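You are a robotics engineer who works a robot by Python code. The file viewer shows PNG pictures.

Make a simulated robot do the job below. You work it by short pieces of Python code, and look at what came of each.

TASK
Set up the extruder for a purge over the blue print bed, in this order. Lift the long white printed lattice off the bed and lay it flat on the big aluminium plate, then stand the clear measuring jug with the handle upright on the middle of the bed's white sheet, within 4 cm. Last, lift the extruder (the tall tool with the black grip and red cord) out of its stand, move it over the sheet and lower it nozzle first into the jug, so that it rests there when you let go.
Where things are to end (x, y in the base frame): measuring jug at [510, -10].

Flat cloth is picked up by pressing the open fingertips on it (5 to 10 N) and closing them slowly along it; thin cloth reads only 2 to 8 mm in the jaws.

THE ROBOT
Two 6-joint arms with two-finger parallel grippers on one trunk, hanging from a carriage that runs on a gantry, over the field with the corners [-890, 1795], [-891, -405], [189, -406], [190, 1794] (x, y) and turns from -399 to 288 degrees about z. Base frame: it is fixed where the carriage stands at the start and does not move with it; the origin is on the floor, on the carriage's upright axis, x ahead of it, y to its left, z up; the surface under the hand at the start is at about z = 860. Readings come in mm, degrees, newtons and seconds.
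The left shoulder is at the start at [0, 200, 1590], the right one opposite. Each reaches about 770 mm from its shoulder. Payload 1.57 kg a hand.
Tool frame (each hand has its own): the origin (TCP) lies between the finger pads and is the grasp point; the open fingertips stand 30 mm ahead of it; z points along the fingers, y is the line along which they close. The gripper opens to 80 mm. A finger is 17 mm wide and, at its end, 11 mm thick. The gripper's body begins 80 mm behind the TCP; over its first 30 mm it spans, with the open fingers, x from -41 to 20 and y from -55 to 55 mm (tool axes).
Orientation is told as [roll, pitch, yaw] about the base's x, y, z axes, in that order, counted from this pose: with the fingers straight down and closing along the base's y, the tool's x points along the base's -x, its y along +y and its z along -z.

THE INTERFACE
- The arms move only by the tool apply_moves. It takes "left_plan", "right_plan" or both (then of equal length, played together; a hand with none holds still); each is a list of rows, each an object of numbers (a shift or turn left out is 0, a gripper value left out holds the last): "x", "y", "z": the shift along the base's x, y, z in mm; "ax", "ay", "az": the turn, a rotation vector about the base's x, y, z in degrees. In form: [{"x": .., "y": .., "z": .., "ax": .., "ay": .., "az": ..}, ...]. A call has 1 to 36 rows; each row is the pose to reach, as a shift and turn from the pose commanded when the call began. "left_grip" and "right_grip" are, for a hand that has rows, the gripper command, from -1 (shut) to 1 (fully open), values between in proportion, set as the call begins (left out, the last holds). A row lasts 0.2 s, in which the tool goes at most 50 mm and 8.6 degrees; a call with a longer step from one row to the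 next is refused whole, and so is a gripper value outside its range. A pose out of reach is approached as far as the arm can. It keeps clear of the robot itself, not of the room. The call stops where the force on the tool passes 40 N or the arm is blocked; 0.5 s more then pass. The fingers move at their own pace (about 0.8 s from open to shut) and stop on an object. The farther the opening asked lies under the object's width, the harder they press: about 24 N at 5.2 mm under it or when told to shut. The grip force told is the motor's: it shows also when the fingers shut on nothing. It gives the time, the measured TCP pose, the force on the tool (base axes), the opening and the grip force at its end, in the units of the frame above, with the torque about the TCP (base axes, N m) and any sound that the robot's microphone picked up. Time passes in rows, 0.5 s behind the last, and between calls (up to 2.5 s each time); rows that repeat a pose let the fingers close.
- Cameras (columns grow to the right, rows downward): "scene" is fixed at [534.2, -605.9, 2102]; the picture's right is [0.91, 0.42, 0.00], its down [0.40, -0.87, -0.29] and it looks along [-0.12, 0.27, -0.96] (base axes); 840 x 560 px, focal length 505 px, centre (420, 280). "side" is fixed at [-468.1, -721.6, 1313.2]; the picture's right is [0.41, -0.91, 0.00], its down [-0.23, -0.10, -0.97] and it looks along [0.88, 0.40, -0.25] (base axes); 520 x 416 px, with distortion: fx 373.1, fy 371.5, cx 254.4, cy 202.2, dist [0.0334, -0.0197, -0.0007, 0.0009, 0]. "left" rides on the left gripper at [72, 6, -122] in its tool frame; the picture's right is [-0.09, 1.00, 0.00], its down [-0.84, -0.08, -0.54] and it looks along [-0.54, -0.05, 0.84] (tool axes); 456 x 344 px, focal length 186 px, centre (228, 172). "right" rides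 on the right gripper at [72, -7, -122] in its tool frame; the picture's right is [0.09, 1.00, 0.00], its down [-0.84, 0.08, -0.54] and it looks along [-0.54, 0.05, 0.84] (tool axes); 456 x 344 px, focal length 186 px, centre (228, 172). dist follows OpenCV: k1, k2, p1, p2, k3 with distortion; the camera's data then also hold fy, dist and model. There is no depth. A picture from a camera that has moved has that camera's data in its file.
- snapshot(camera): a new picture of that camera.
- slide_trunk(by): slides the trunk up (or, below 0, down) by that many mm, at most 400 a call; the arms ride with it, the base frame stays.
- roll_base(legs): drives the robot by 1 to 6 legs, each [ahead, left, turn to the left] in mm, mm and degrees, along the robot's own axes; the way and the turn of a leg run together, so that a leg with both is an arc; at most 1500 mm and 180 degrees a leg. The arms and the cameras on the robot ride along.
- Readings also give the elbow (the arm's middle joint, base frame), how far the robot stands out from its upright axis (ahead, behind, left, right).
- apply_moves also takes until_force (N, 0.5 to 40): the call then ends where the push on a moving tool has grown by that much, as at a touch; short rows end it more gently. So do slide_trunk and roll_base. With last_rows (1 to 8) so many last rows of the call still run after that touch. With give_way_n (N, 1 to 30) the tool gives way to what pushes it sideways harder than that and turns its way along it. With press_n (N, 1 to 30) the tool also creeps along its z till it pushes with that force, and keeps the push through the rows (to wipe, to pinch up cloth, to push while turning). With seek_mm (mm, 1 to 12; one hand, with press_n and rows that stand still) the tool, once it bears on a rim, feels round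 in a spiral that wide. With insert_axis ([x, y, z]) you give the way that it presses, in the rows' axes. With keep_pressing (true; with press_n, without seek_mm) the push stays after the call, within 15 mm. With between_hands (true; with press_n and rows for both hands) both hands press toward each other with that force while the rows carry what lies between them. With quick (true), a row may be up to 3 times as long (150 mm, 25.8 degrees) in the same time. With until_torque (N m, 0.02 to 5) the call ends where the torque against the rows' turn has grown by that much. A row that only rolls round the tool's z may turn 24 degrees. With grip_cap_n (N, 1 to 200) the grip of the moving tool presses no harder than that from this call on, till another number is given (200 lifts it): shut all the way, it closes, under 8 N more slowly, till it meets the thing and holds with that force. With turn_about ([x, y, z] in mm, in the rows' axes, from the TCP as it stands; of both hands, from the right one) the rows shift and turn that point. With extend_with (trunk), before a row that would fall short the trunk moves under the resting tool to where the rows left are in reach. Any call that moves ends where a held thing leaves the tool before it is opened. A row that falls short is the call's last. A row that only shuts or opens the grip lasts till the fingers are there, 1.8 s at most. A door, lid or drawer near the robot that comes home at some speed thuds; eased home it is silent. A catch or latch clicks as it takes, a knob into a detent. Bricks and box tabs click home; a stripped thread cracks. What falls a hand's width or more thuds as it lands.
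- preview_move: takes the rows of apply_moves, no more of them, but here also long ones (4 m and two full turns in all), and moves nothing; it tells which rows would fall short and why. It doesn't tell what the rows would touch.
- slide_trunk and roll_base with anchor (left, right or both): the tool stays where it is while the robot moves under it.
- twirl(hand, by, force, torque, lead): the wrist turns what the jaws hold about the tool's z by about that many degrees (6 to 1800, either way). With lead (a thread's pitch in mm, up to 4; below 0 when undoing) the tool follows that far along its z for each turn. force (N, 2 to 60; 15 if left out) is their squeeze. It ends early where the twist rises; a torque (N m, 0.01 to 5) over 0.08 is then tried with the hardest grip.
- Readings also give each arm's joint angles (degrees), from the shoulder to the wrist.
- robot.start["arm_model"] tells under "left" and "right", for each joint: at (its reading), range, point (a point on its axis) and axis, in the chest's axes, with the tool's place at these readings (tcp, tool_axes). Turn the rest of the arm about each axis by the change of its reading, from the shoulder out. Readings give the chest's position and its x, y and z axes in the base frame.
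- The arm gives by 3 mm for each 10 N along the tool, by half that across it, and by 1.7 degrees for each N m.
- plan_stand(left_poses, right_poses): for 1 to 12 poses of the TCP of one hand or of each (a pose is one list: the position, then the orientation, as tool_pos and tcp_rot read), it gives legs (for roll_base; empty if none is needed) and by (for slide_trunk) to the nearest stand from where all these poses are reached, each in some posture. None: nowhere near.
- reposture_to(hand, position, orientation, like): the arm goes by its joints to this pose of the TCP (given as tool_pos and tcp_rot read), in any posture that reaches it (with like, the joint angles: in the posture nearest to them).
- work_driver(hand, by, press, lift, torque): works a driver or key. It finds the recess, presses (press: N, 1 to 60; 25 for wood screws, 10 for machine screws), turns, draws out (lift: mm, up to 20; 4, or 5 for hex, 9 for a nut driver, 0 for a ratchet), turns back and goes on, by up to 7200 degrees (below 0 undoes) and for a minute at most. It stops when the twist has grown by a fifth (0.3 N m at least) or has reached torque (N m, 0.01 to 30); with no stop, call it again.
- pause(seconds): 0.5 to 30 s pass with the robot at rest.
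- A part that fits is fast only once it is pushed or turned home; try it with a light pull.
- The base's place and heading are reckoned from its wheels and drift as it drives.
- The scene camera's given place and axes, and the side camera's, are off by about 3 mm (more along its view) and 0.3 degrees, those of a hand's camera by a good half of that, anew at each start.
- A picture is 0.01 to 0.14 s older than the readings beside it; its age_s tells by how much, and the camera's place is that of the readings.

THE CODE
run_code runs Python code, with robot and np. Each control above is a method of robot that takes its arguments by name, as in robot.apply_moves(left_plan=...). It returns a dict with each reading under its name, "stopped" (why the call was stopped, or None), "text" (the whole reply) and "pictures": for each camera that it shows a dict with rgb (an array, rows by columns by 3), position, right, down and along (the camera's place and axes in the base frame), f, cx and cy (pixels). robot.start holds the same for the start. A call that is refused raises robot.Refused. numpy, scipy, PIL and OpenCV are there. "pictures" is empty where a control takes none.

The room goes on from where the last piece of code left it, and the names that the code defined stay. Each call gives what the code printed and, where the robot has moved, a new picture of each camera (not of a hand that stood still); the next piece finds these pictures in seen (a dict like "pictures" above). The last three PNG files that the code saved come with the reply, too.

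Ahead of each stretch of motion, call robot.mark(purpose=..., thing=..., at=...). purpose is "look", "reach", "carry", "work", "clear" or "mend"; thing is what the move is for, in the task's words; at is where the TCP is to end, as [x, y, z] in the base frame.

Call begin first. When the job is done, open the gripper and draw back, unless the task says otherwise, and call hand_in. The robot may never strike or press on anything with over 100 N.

Request:
begin()

```text
The code runs in /workdir/runs/start0.
t: 0.0
left_tool_pos: [334.8, -15.0, 999.3]
left_tcp_rot: [0.0, 0.1, 0.0]
left_wrist_force: [0.0, -0.1, 0.6]
left_ft_torque: [-0.02, 0.02, 0.02]
left_gripper_width: 79.9
left_finger_force: 0.0
left_joint angles: [-32.6, 44.8, 0.0, 6.1, 0.0, -51.1, 32.6]
left_elbow: [198.2, 72.5, 1397.9]
right_tool_pos: [360.7, -374.3, 1000.8]
right_tcp_rot: [0.0, 0.0, 0.0]
right_wrist_force: [-0.1, 0.6, 0.0]
right_ft_torque: [0.01, 0.04, 0.01]
right_gripper_width: 80.0
right_finger_force: 0.1
right_joint angles: [25.8, 42.0, 0.0, 13.0, 0.0, -55.0, -25.8]
right_elbow: [202.8, -297.6, 1387.2]
trunk travel left (down, up): [-590.0, 46.0]
robot x, y, heading: [-1.2, 3.4, 0.1]
stands out: [410.0, 94.0, 287.0, 429.0]
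chest position: [-0.9, -0.0, 1590.6]
chest axes: [[1.0, 0.0, 0.0], [0.0, 1.0, 0.0], [0.0, 0.0, 1.0]]
at 0 s; pictures: scene, right, left, side
```

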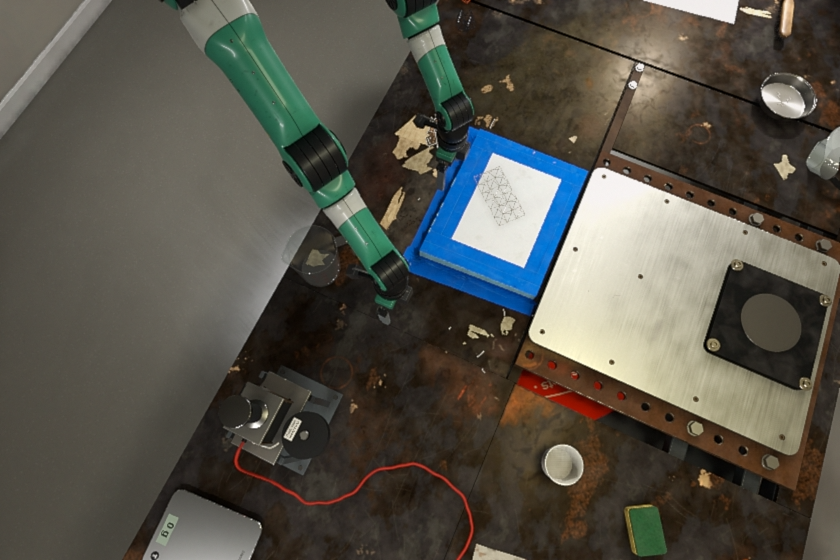

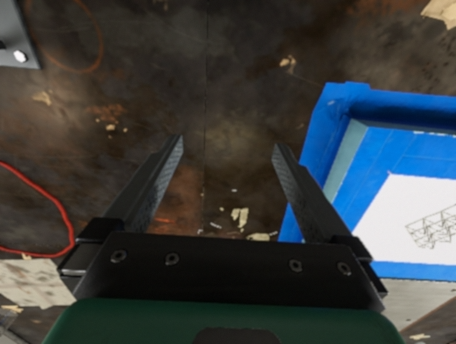

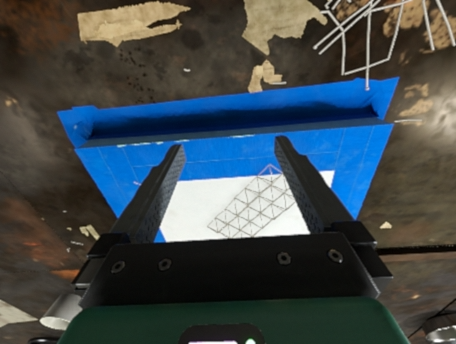

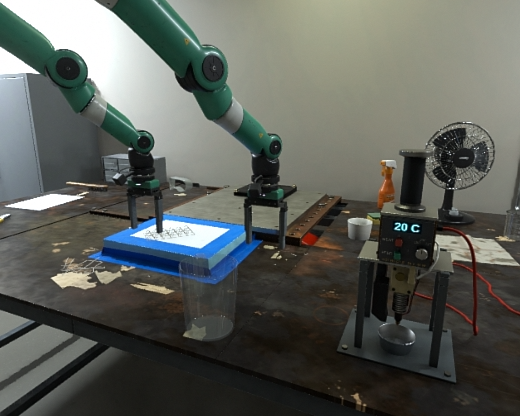

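```python
from PIL import Image
import cv2, json
S=robot.start
print(S.keys())
for k,p in S['pictures'].items():
    print(k,{a:(b if a!='rgb' else b.shape) for a,b in p.items()})
print(S['arm_model'])
def crop(p,box,s,name):
    im=Image.fromarray(p['rgb']).crop(box)
    im=im.resize((int(im.width*s),int(im.height*s)),Image.LANCZOS); im.save(name)
P=S['pictures']
crop(P['scene'],(400,110,600,320),5,'a.png')
crop(P['scene'],(200,340,370,510),6,'b.png')
crop(P['side'],(320,130,500,400),4,'c.png')
```

```text
dict_keys(['stopped', 'text', 't', 'left_tool_pos', 'left_tcp_rot', 'left_wrist_force', 'left_ft_torque', 'left_gripper_width', 'left_finger_force', 'left_joint angles', 'left_elbow', 'right_tool_pos', 'right_tcp_rot', 'right_wrist_force', 'right_ft_torque', 'right_gripper_width', 'right_finger_force', 'right_joint angles', 'right_elbow', 'trunk travel left (down, up)', 'robot x, y, heading', 'stands out', 'chest position', 'chest axes', 'pictures', 'arm_model'])
scene {'position': array([ 534.2, -605.9, 2102. ]), 'right': array([0.9093, 0.416 , 0.    ]), 'down': array([ 0.3978, -0.8695, -0.2929]), 'along': array([-0.1219,  0.2663, -0.9561]), 'f': 505.1, 'cx': 420.0, 'cy': 280.0, 'age_s': 0.069, 'rgb': (560, 840, 3)}
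right {'position': array([ 288.4, -380.3, 1122.8]), 'right': array([-9.270e-02,  9.957e-01, -2.000e-04]), 'down': array([0.8365, 0.078 , 0.5425]), 'along': array([ 0.5401,  0.0501, -0.8401]), 'f': 185.9, 'cx': 228.0, 'cy': 172.0, 'age_s': 0.019, 'rgb': (344, 456, 3)}
left {'position': array([ 265.8,   -6.7, 1123. ]), 'right': array([ 9.340e-02,  9.957e-01, -1.000e-04]), 'down': array([ 0.8374, -0.0785,  0.5409]), 'along': array([ 0.5386, -0.0505, -0.841 ]), 'f': 185.9, 'cx': 228.0, 'cy': 172.0, 'age_s': 0.044, 'rgb': (344, 456, 3)}
side {'position': array([-468.1, -721.6, 1313.2]), 'right': array([ 0.4137, -0.9104,  0.    ]), 'down': array([-0.2265, -0.1029, -0.9686]), 'along': array([ 0.8818,  0.4007, -0.2488]), 'f': 373.1, 'cx': 254.4, 'cy': 202.2, 'fy': 371.5, 'dist': array([ 0.0334, -0.0197, -0.0007,  0.0009,  0.    ]), 'model': 'radial', 'age_s': 0.079, 'rgb': (416, 520, 3)}
{'left': {'at': [-32.58, 44.83, 0.0, 6.14, 0.0, -51.06, 32.59], 'range': [[-107.0, 107.0], [-66.0, 124.0], [0.0, 0.0], [2.0, 147.0], [-164.0, 164.0], [-55.0, 115.0], [-172.0, 172.0]], 'point': [[0.0, 199.6, 95.2], [0.0, 199.6, 0.0], [54.0, 165.1, -64.4], [199.9, 71.8, -191.2], [231.4, 51.7, -264.6], [336.0, -15.2, -365.3], [336.0, -15.2, -435.3]], 'axis': [[0.0, 0.0, 1.0], [-0.5385, -0.8426, 0.0], [0.0, 0.0, 0.0], [-0.5385, -0.8426, 0.0], [-0.6545, 0.4183, 0.6297], [-0.5386, -0.8426, 0.0], [0.0013, -0.0009, 1.0]], 'slides': [False, False, False, False, False, False, False], 'tcp': [335.8, -15.0, -590.3], 'tool_axes': [[-1.0, 0.0, 0.0013], [0.0, 1.0, 0.0009], [-0.0013, 0.0009, -1.0]]}, 'right': {'at': [25.78, 41.97, 0.0, 13.04, 0.0, -55.0, -25.78], 'range': [[-107.0, 107.0], [-66.0, 124.0], [0.0, 0.0], [2.0, 147.0], [-164.0, 164.0], [-55.0, 115.0], [-172.0, 172.0]], 'point': [[0.0, -199.6, 95.2],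 [0.0, -199.6, 0.0], [54.7, -226.0, -67.5], [204.8, -298.5, -202.9], [243.0, -316.9, -273.4], [360.9, -373.9, -365.1], [360.9, -373.9, -435.1]], 'axis': [[0.0, 0.0, -1.0], [-0.4349, -0.9005, 0.0], [0.0, 0.0, 0.0], [-0.4349, -0.9005, 0.0], [0.7377, -0.3563, -0.5735], [-0.4349, -0.9005, 0.0], [0.0001, -0.0001, -1.0]], 'slides': [False, False, False, False, False, False, False], 'tcp': [361.0, -373.9, -590.1], 'tool_axes': [[-1.0, -0.0001, -0.0001], [-0.0001, 1.0, -0.0001], [0.0001, -0.0001, -1.0]]}}
at 0 s; pictures: a.png, b.png, c.png
```

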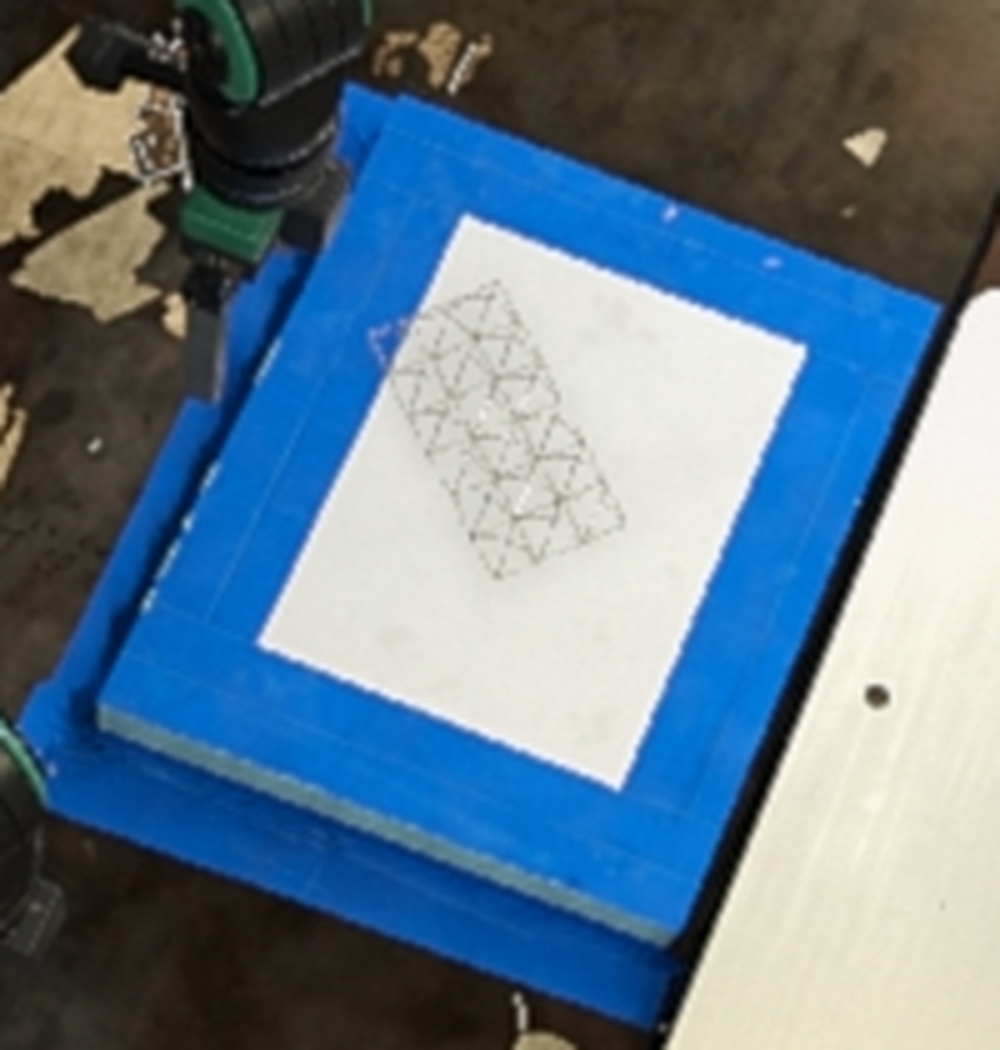

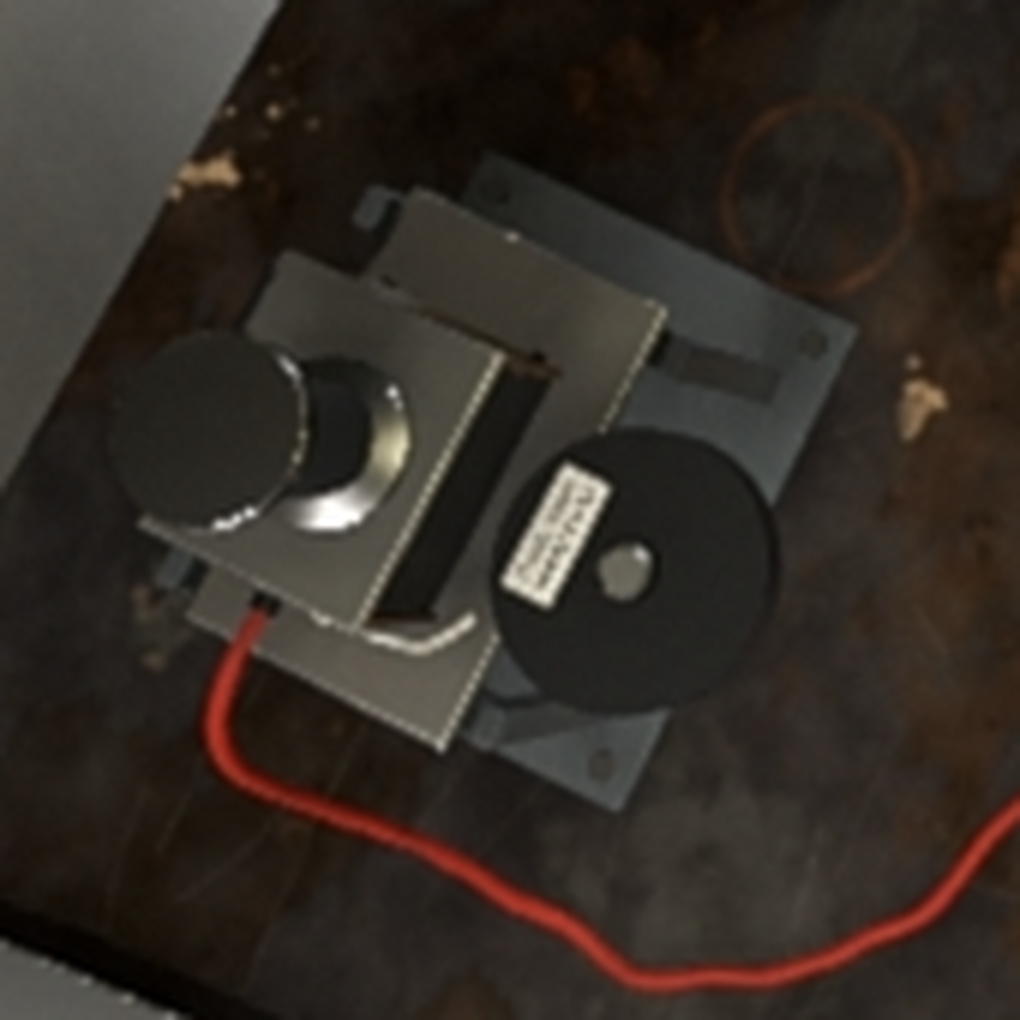

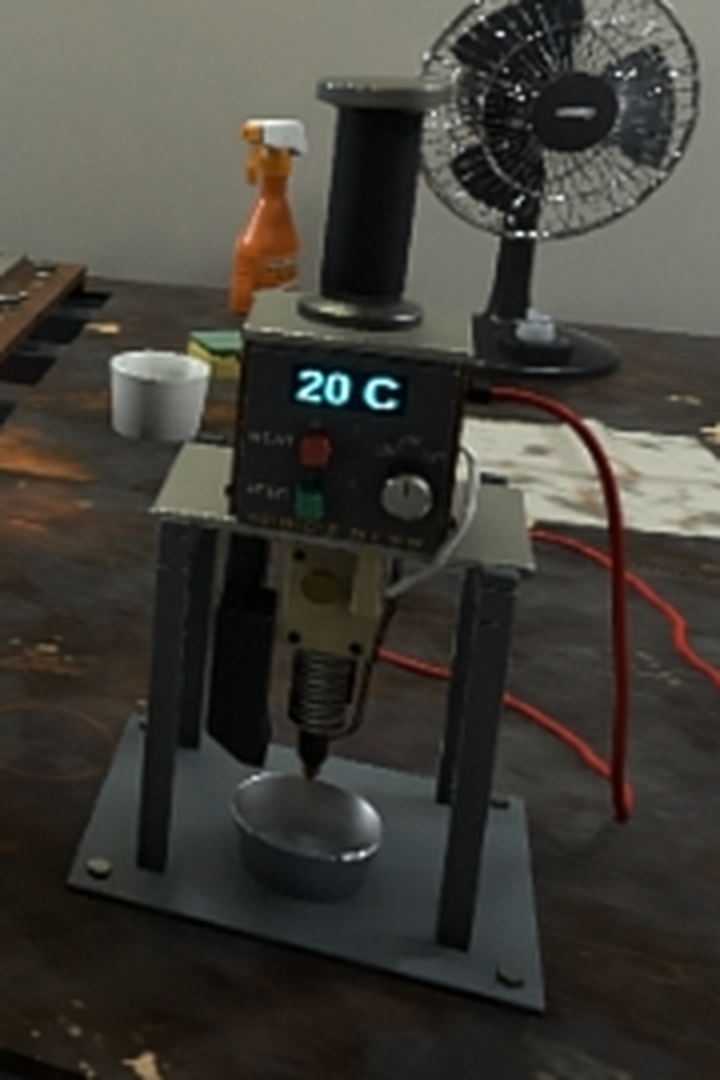

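```python
def ray(p,u,v):
    if 'dist' in p:
        K=np.array([[p['f'],0,p['cx']],[0,p['fy'],p['cy']],[0,0,1]])
        x,y=cv2.undistortPoints(np.array([[[u,v]]],float),K,np.array(p['dist']))[0,0]
    else:
        x=(u-p['cx'])/p['f']; y=(v-p['cy'])/p['f']
    d=np.array(p['along'])+x*np.array(p['right'])+y*np.array(p['down'])
    return np.array(p['position'],float),d/np.linalg.norm(d)
def atz(p,u,v,z):
    o,d=ray(p,u,v); return o+d*(z-o[2])/d[2]
def proj(p,X):
    X=np.atleast_2d(np.array(X,float))-np.array(p['position'])
    c=np.stack([X@p['right'],X@p['down'],X@p['along']],1)
    if 'dist' in p:
        K=np.array([[p['f'],0,p['cx']],[0,p['fy'],p['cy']],[0,0,1]])
        return cv2.projectPoints(c,np.zeros(3),np.zeros(3),K,np.array(p['dist']))[0][:,0]
    return np.stack([p['cx']+p['f']*c[:,0]/c[:,2],p['cy']+p['f']*c[:,1]/c[:,2]],1)
def tri(*obs):
    A=np.zeros((3,3));b=np.zeros(3);R=[]
    for p,u,v in obs:
        o,d=ray(p,u,v);M=np.eye(3)-np.outer(d,d);A+=M;b+=M@o;R.append((o,M))
    X=np.linalg.solve(A,b)
    return X.round(1),[round(float(np.linalg.norm(M@(X-o))),1) for o,M in R]
def avg(cam,n=8):
    ps=[robot.snapshot(camera=cam) for i in range(n)]
    ps=[q['pictures'][cam] for q in ps]
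    p=dict(ps[-1]); p['rgb']=np.mean([q['rgb'].astype(float) for q in ps],0).round().astype(np.uint8); return p
A0={c:avg(c) for c in ['scene','side','left','right']}
from PIL import ImageDraw
def cropg(p,box,s,name,gamma=1.0,step=10,pts=None,lines=None):
    a=(255*(p['rgb']/255.)**gamma).astype(np.uint8)
    im=Image.fromarray(a).crop(box)
    im=im.resize((int(im.width*s),int(im.height*s)),Image.BICUBIC)
    d=ImageDraw.Draw(im)
    for u in range((box[0]//step+1)*step,box[2],step):
        x=(u+.5-box[0])*s; d.line([(x,0),(x,8)],fill='yellow'); d.text((x+2,8),str(u),fill='yellow')
    for v in range((box[1]//step+1)*step,box[3],step):
        y=(v+.5-box[1])*s; d.line([(0,y),(8,y)],fill='yellow'); d.text((10,y-5),str(v),fill='yellow')
    f=lambda q:((q[0]+.5-box[0])*s,(q[1]+.5-box[1])*s)
    if pts is not None:
        for q in proj(p,pts):
            x,y=f(q); d.ellipse([x-2,y-2,x+2,y+2],fill='red')
    if lines is not None:
        for L in lines:
            d.line([f(q) for q in proj(p,L)],fill='magenta')
    im.save(name)
cropg(A0['scene'],(265,205,365,305),10,'a.png',0.6)
cropg(A0['side'],(160,235,270,355),9,'b.png',0.7)
cropg(A0['left'],(190,145,320,255),8,'c.png',1.5)
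```

```text
at 0 s; pictures: a.png, b.png, c.png
```

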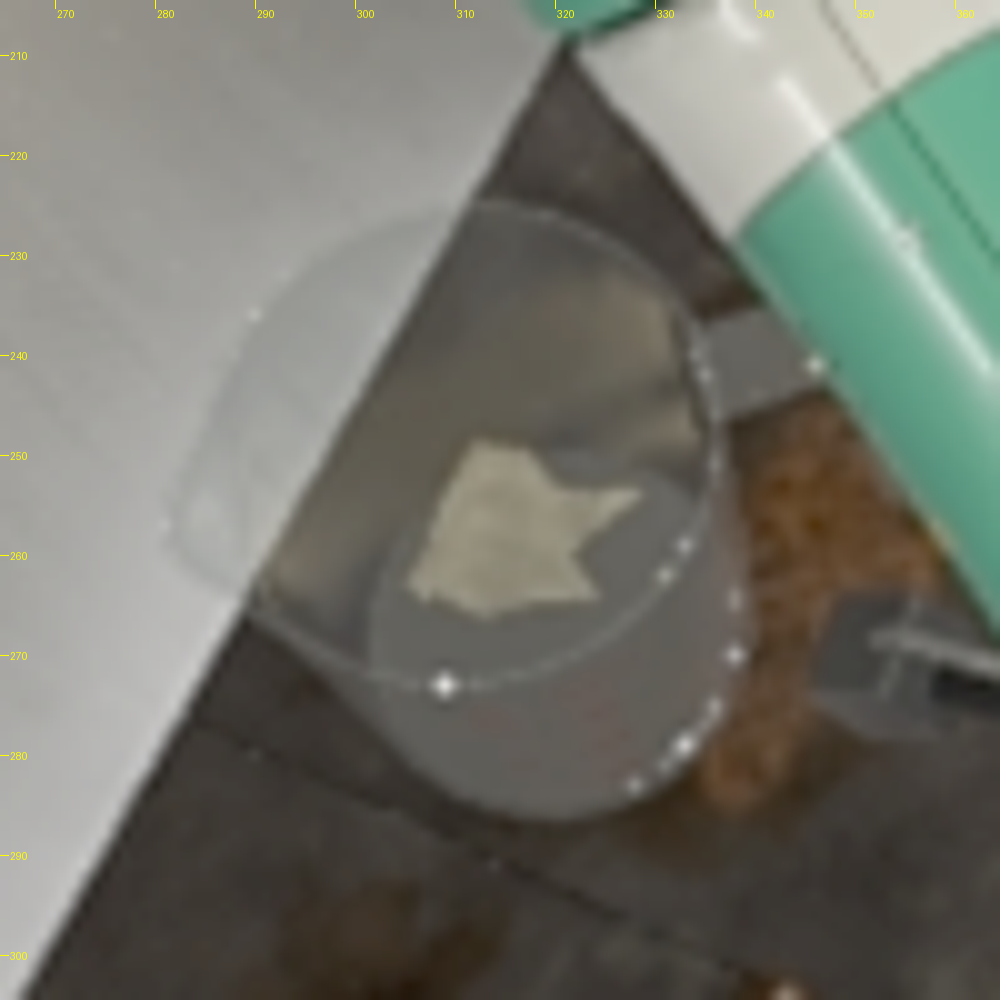

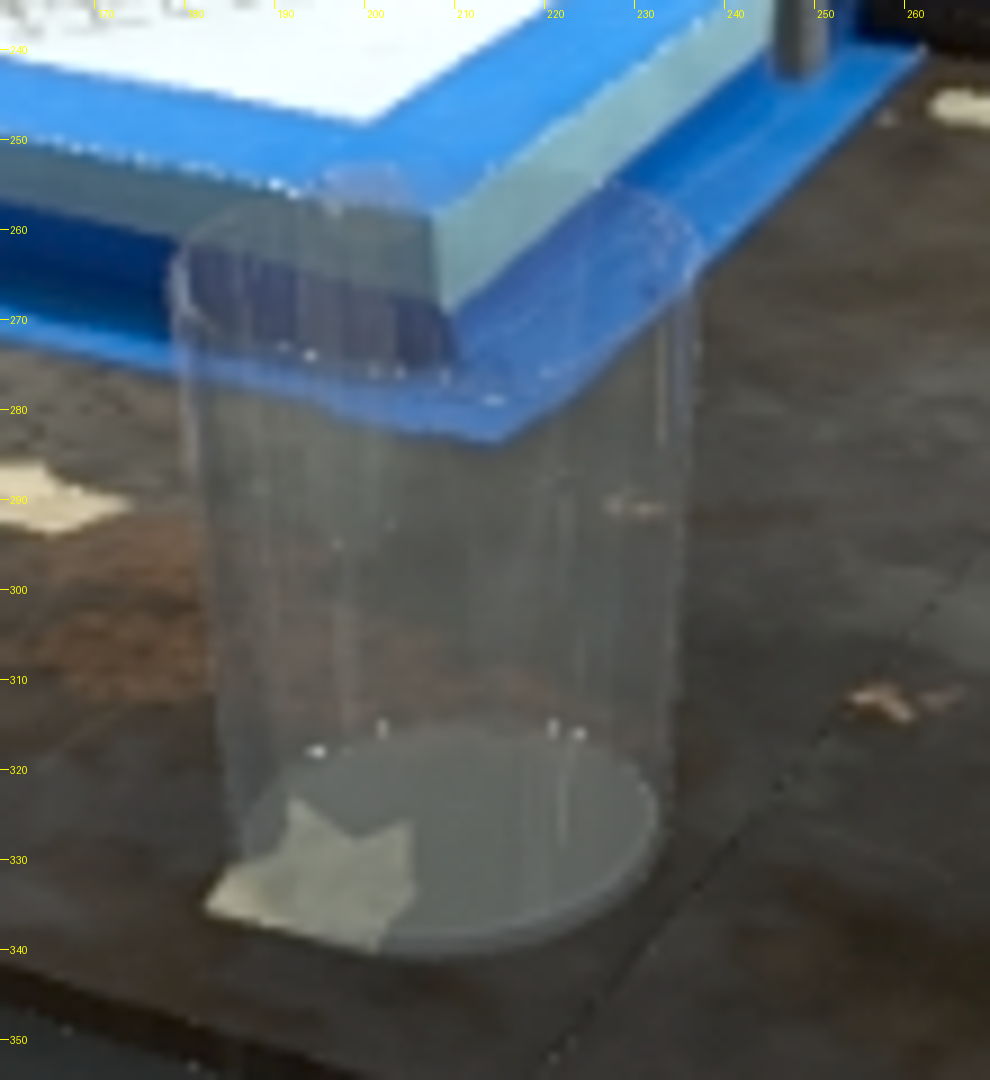

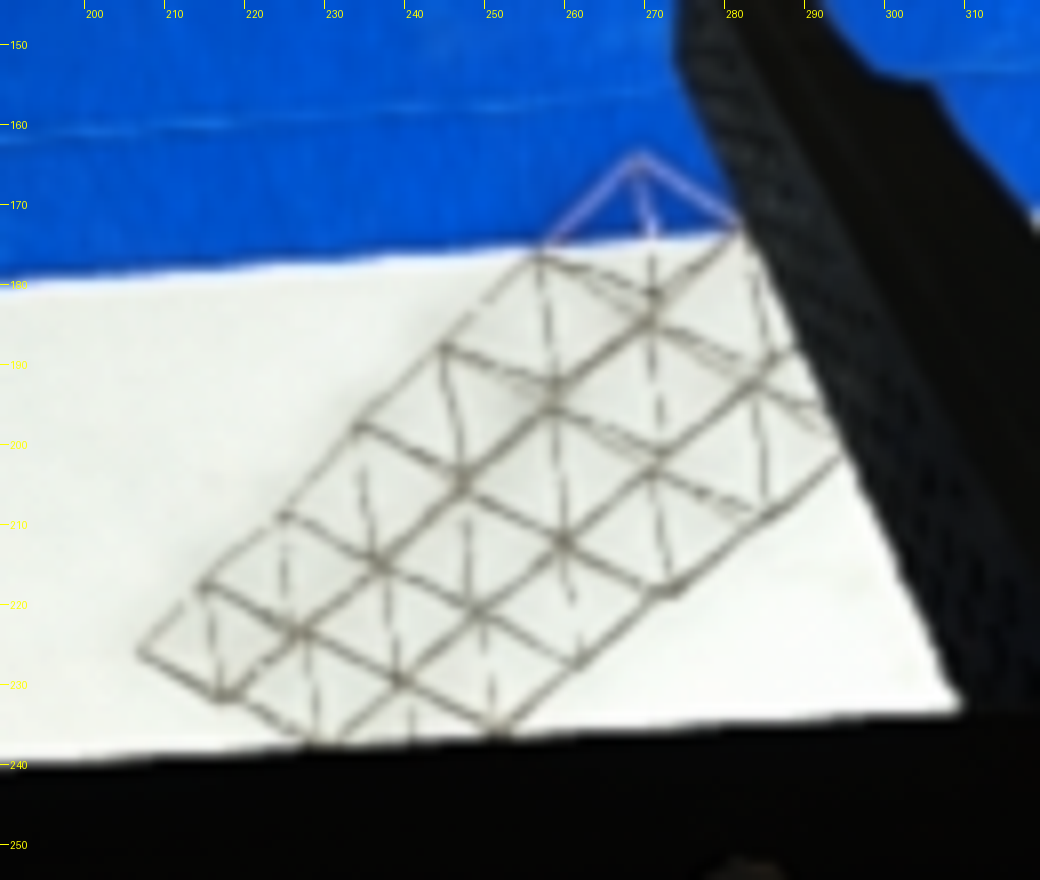

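```python
cropg(A0['scene'],(445,145,570,270),8,'a.png',1.5)
cropg(A0['side'],(120,205,240,260),10,'b.png',1.2)
cropg(A0['right'],(370,165,456,265),10,'c.png',1.5)
```

```text
at 0 s; pictures: a.png, b.png, c.png
```

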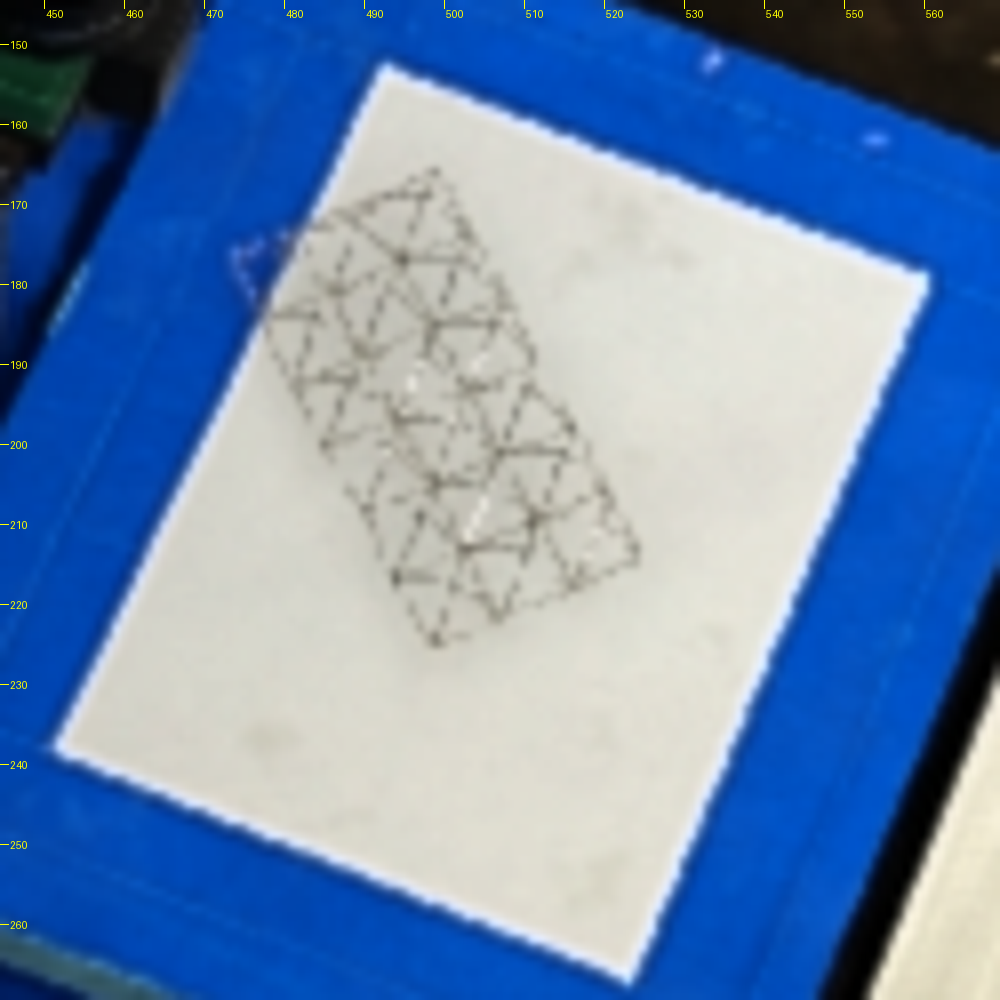

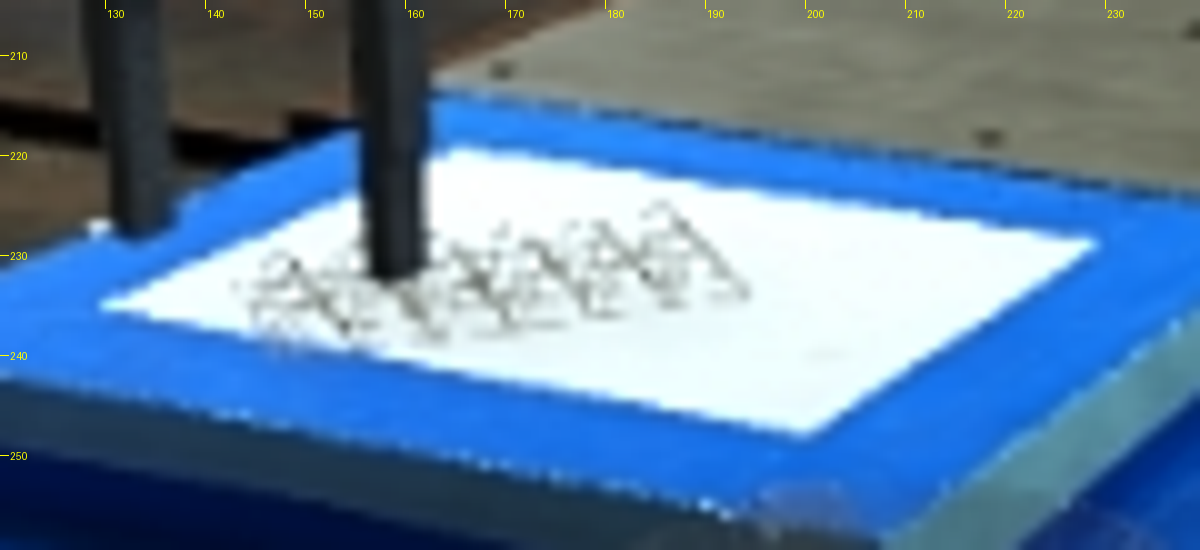

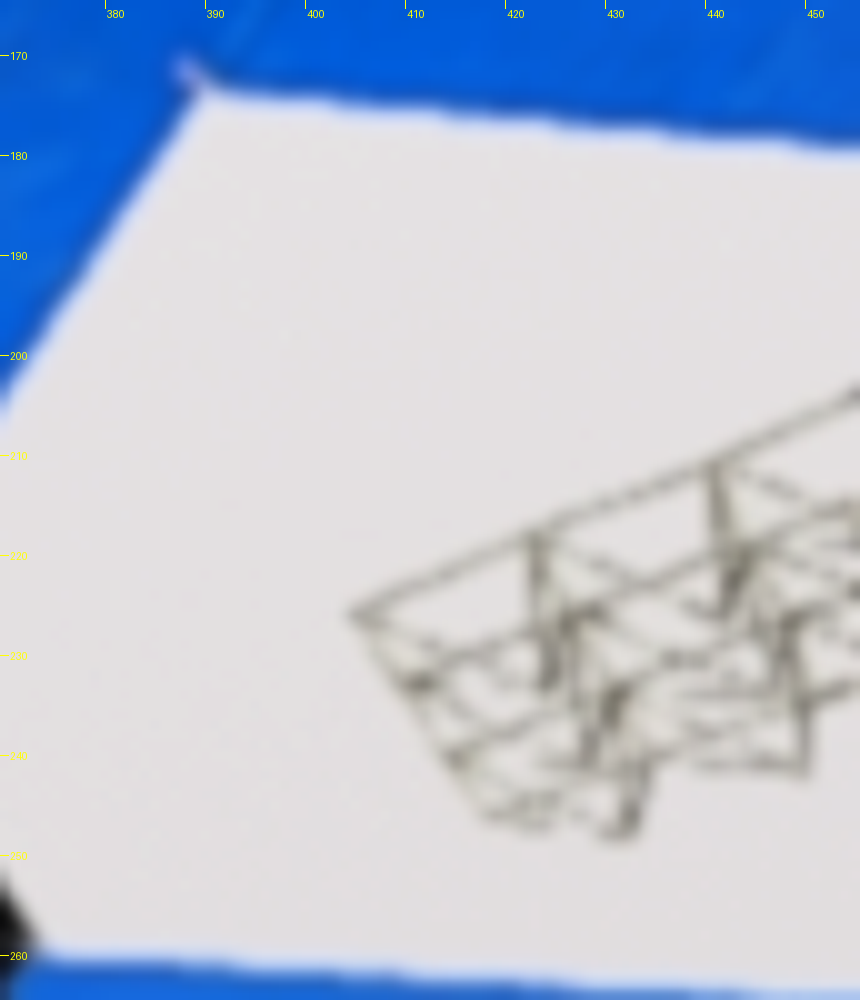

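```python
sc,sd,lf,rt=[A0[c] for c in ['scene','side','left','right']]
print('sheet near right',tri((sc,451,238),(sd,200.5,248.3),(rt,389.5,173.5)))
print('sheet near left',tri((sc,492.3,152.3),(sd,129,235)))
print('sheet far right',tri((sc,523.5,268),(sd,230,228.6)))
print('sheet far left',tri((sc,561,179),(sd,164.5,219.2)))
print('lat c1',tri((sc,498.7,225),(rt,404.5,226),(lf,206.5,226)))
print('lat c2',tri((sc,473.5,175.5),(lf,269.5,163.5)))
print('lat c3',tri((sc,524.5,214.5),(rt,418,246.5)))
for z in (905,910,915):
  print(z,[atz(sc,*q,z).round(1) for q in [(498.7,225),(473.5,175.5),(524.5,214.5),(499,165.5)]])
  print(z,[atz(lf,*q,z).round(1) for q in [(206.5,226),(269.5,163.5)]])
cropg(sc,(500,130,840,520),3,'a.png',1.0,20)
cropg(sd,(130,160,380,280),5,'b.png',0.8,20)
cropg(rt,(0,0,456,344),2.5,'c.png',0.7,20)
```

```text
sheet near right (array([ 408.9, -143.1,  906.5]), [4.5, 4.3, 0.2])
sheet near left (array([411. , 129.3, 908. ]), [3.3, 3.3])
sheet far right (array([ 604.2, -139.9,  907.5]), [2.4, 2.4])
sheet far left (array([604.4, 134.2, 906.2]), [1.0, 1.0])
lat c1 (array([503.9, -62.4, 912.4]), [4.2, 2.3, 2.4])
lat c2 (array([390.5,  37.7, 919.6]), [3.5, 3.5])
lat c3 (array([554.2,  -3.5, 910.3]), [1.6, 1.6])
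905 [array([503.7, -54.4, 905. ]), array([390. ,  49.4, 905. ]), array([5.533e+02, 5.000e-01, 9.050e+02]), array([440.2, 105.1, 905. ])]
905 [array([511.6, -66.8, 905. ]), array([397. ,  37.5, 905. ])]
910 [array([503.8, -56.7, 910. ]), array([390.6,  46.7, 910. ]), array([553.2,  -2. , 910. ]), array([440.6, 102.1, 910. ])]
910 [array([506. , -65.4, 910. ]), array([394. ,  36.4, 910. ])]
915 [array([504., -59., 915.]), array([391.2,  43.9, 915. ]), array([553.1,  -4.6, 915. ]), array([441. ,  99.2, 915. ])]
915 [array([500.3, -64. , 915. ]), array([391. ,  35.4, 915. ])]
at 0 s; pictures: a.png, b.png, c.png
```

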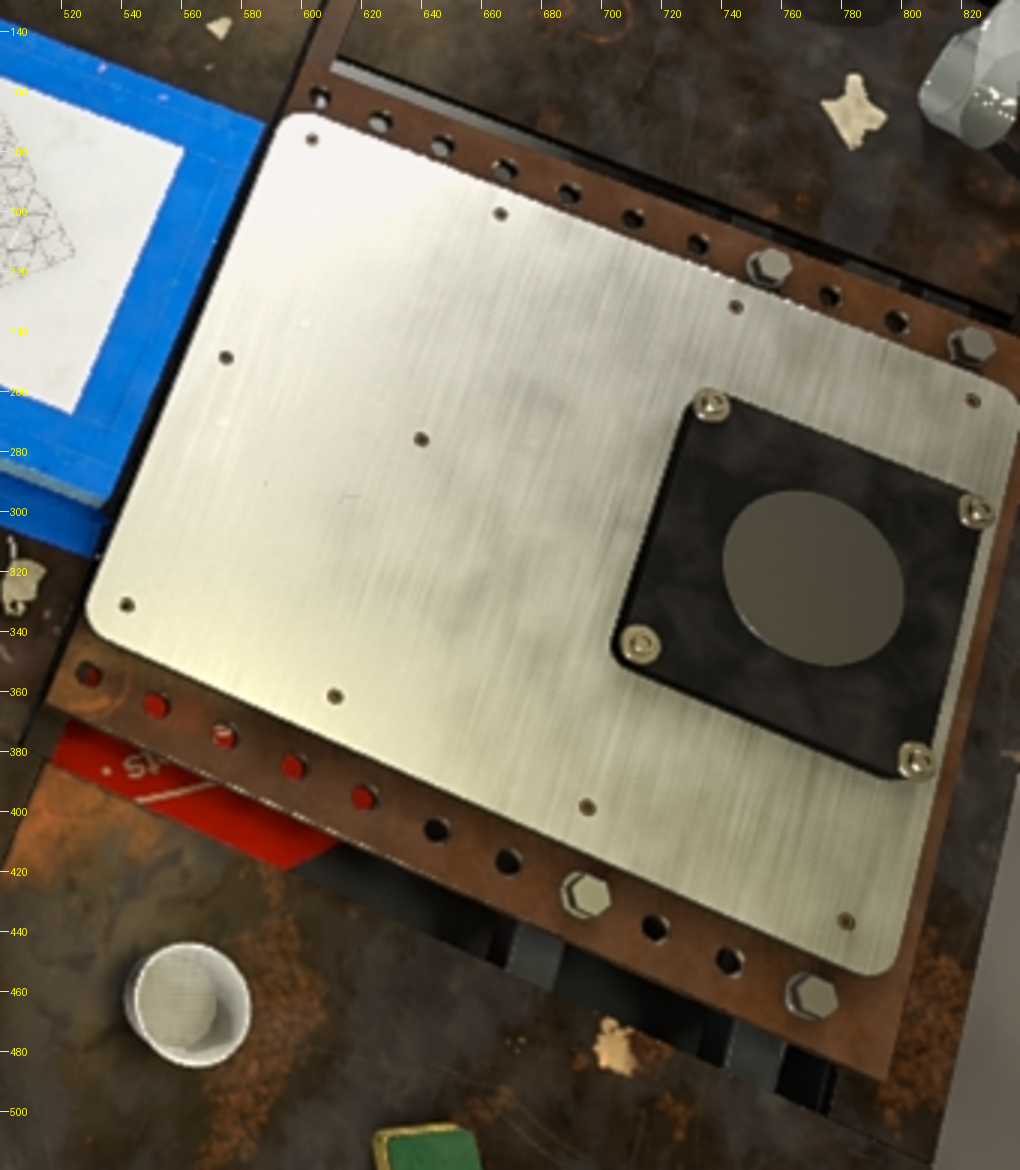

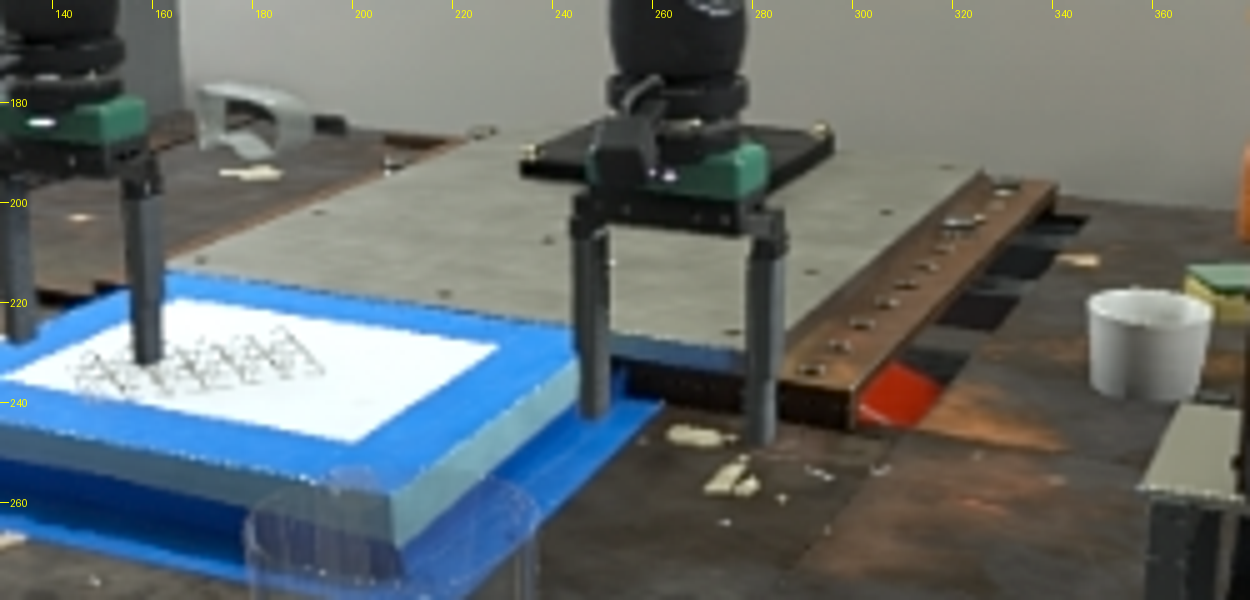

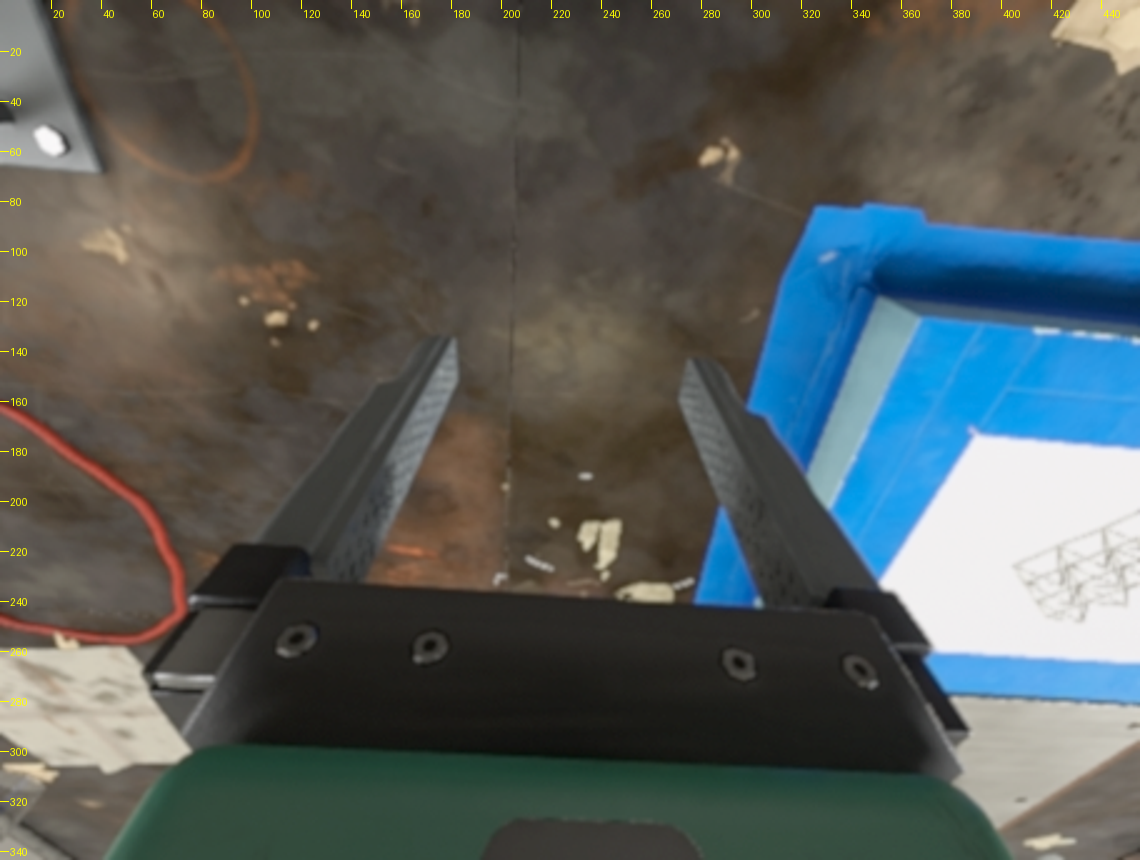

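```python
cropg(sc,(390,230,560,380),6,'a.png',0.7,10)
cropg(sd,(330,140,470,390),5,'b.png',0.6,10)
cropg(sc,(210,355,350,485),8,'c.png',0.6,10)
```

```text
at 0 s; pictures: a.png, b.png, c.png
```

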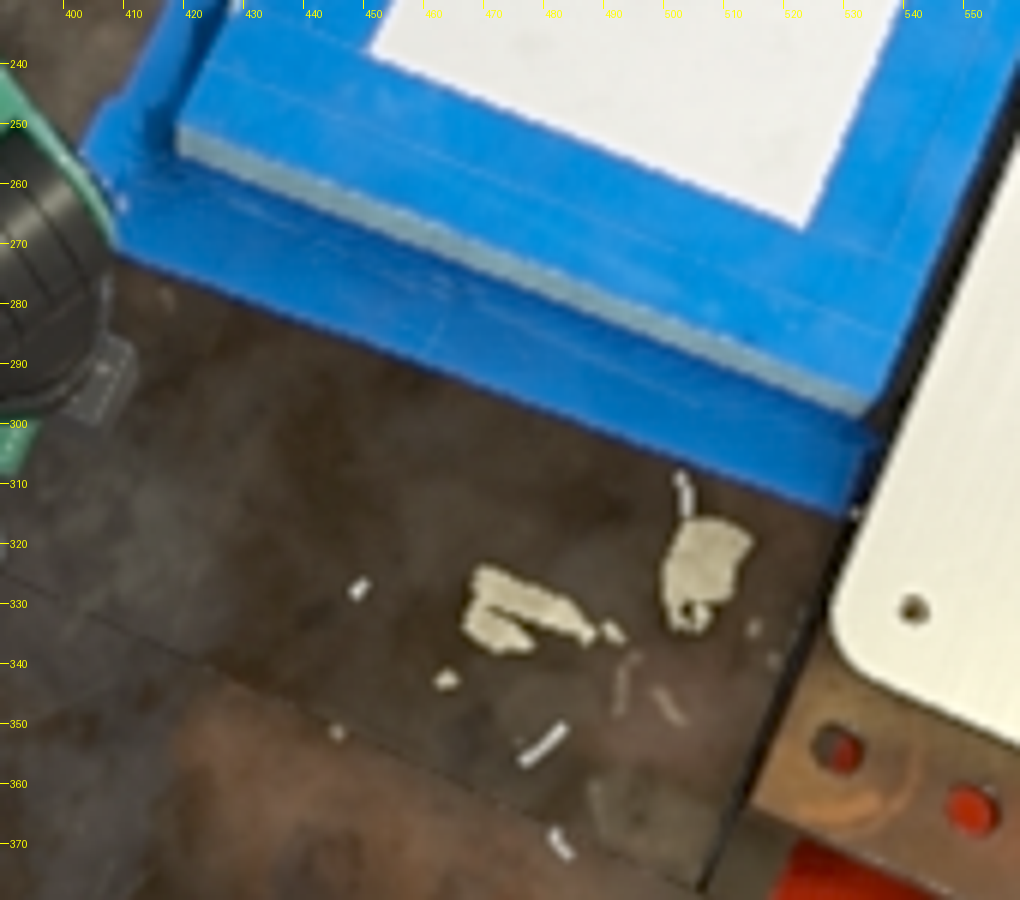

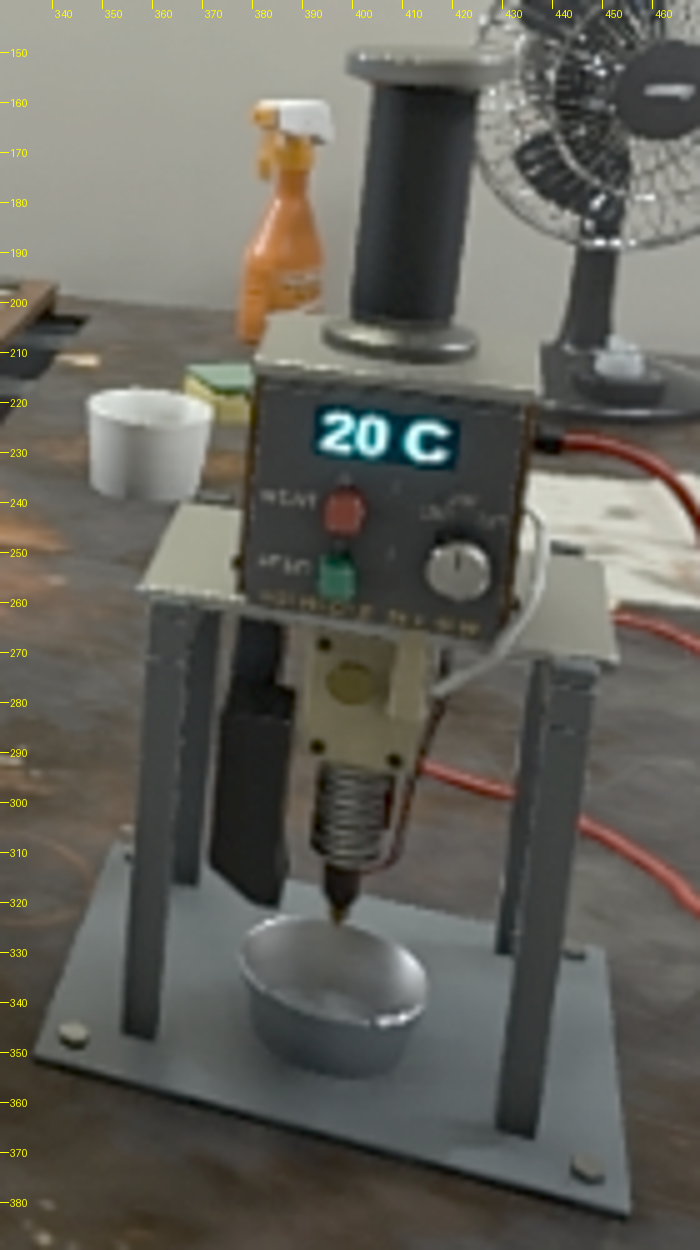

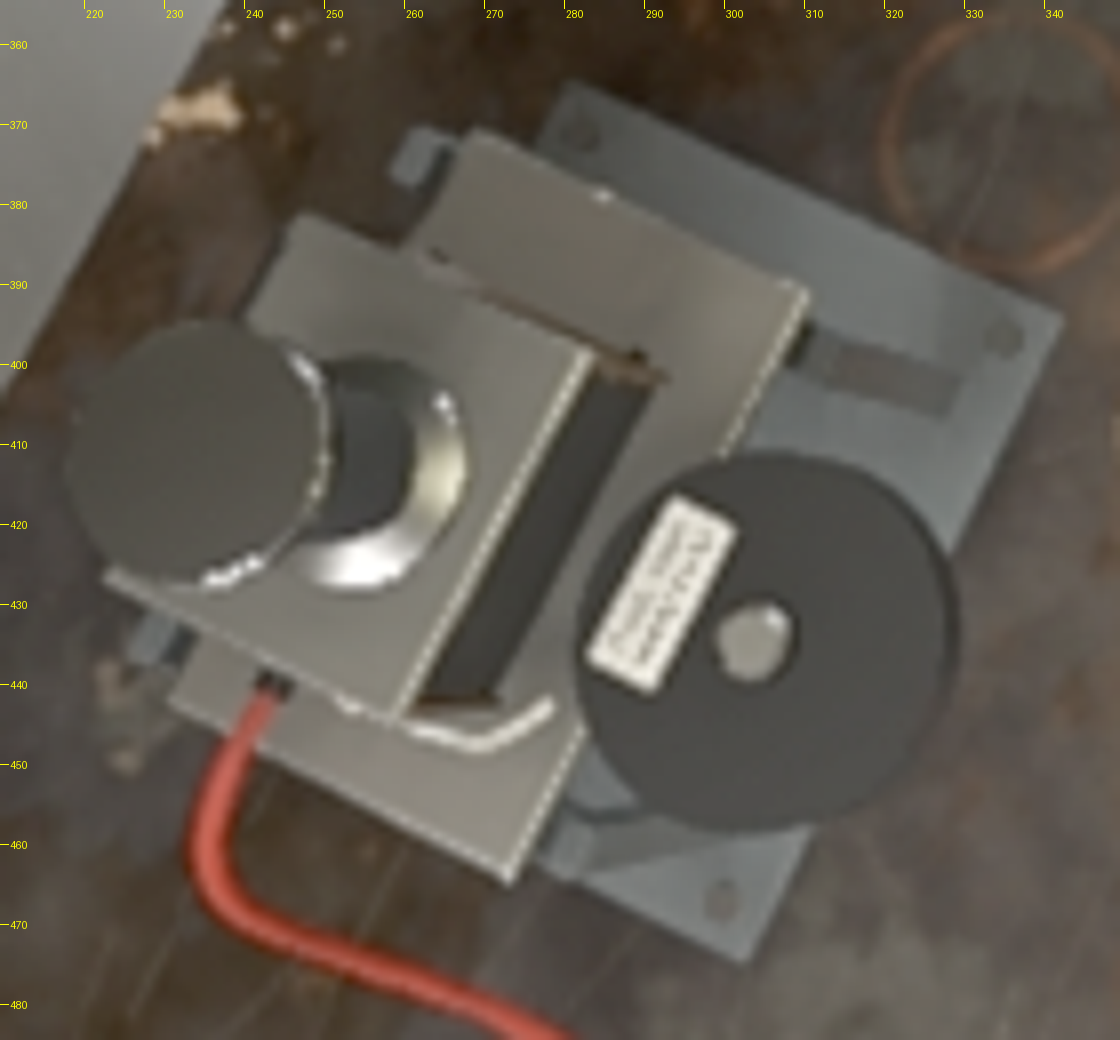

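```python
cropg(lf,(0,0,456,344),2.6,'a.png',0.8,20)
cropg(sd,(30,190,310,310),4.5,'b.png',0.7,10)
cropg(sc,(370,60,620,260),4.5,'c.png',0.7,10)
```

```text
at 0 s; pictures: a.png, b.png, c.png
```

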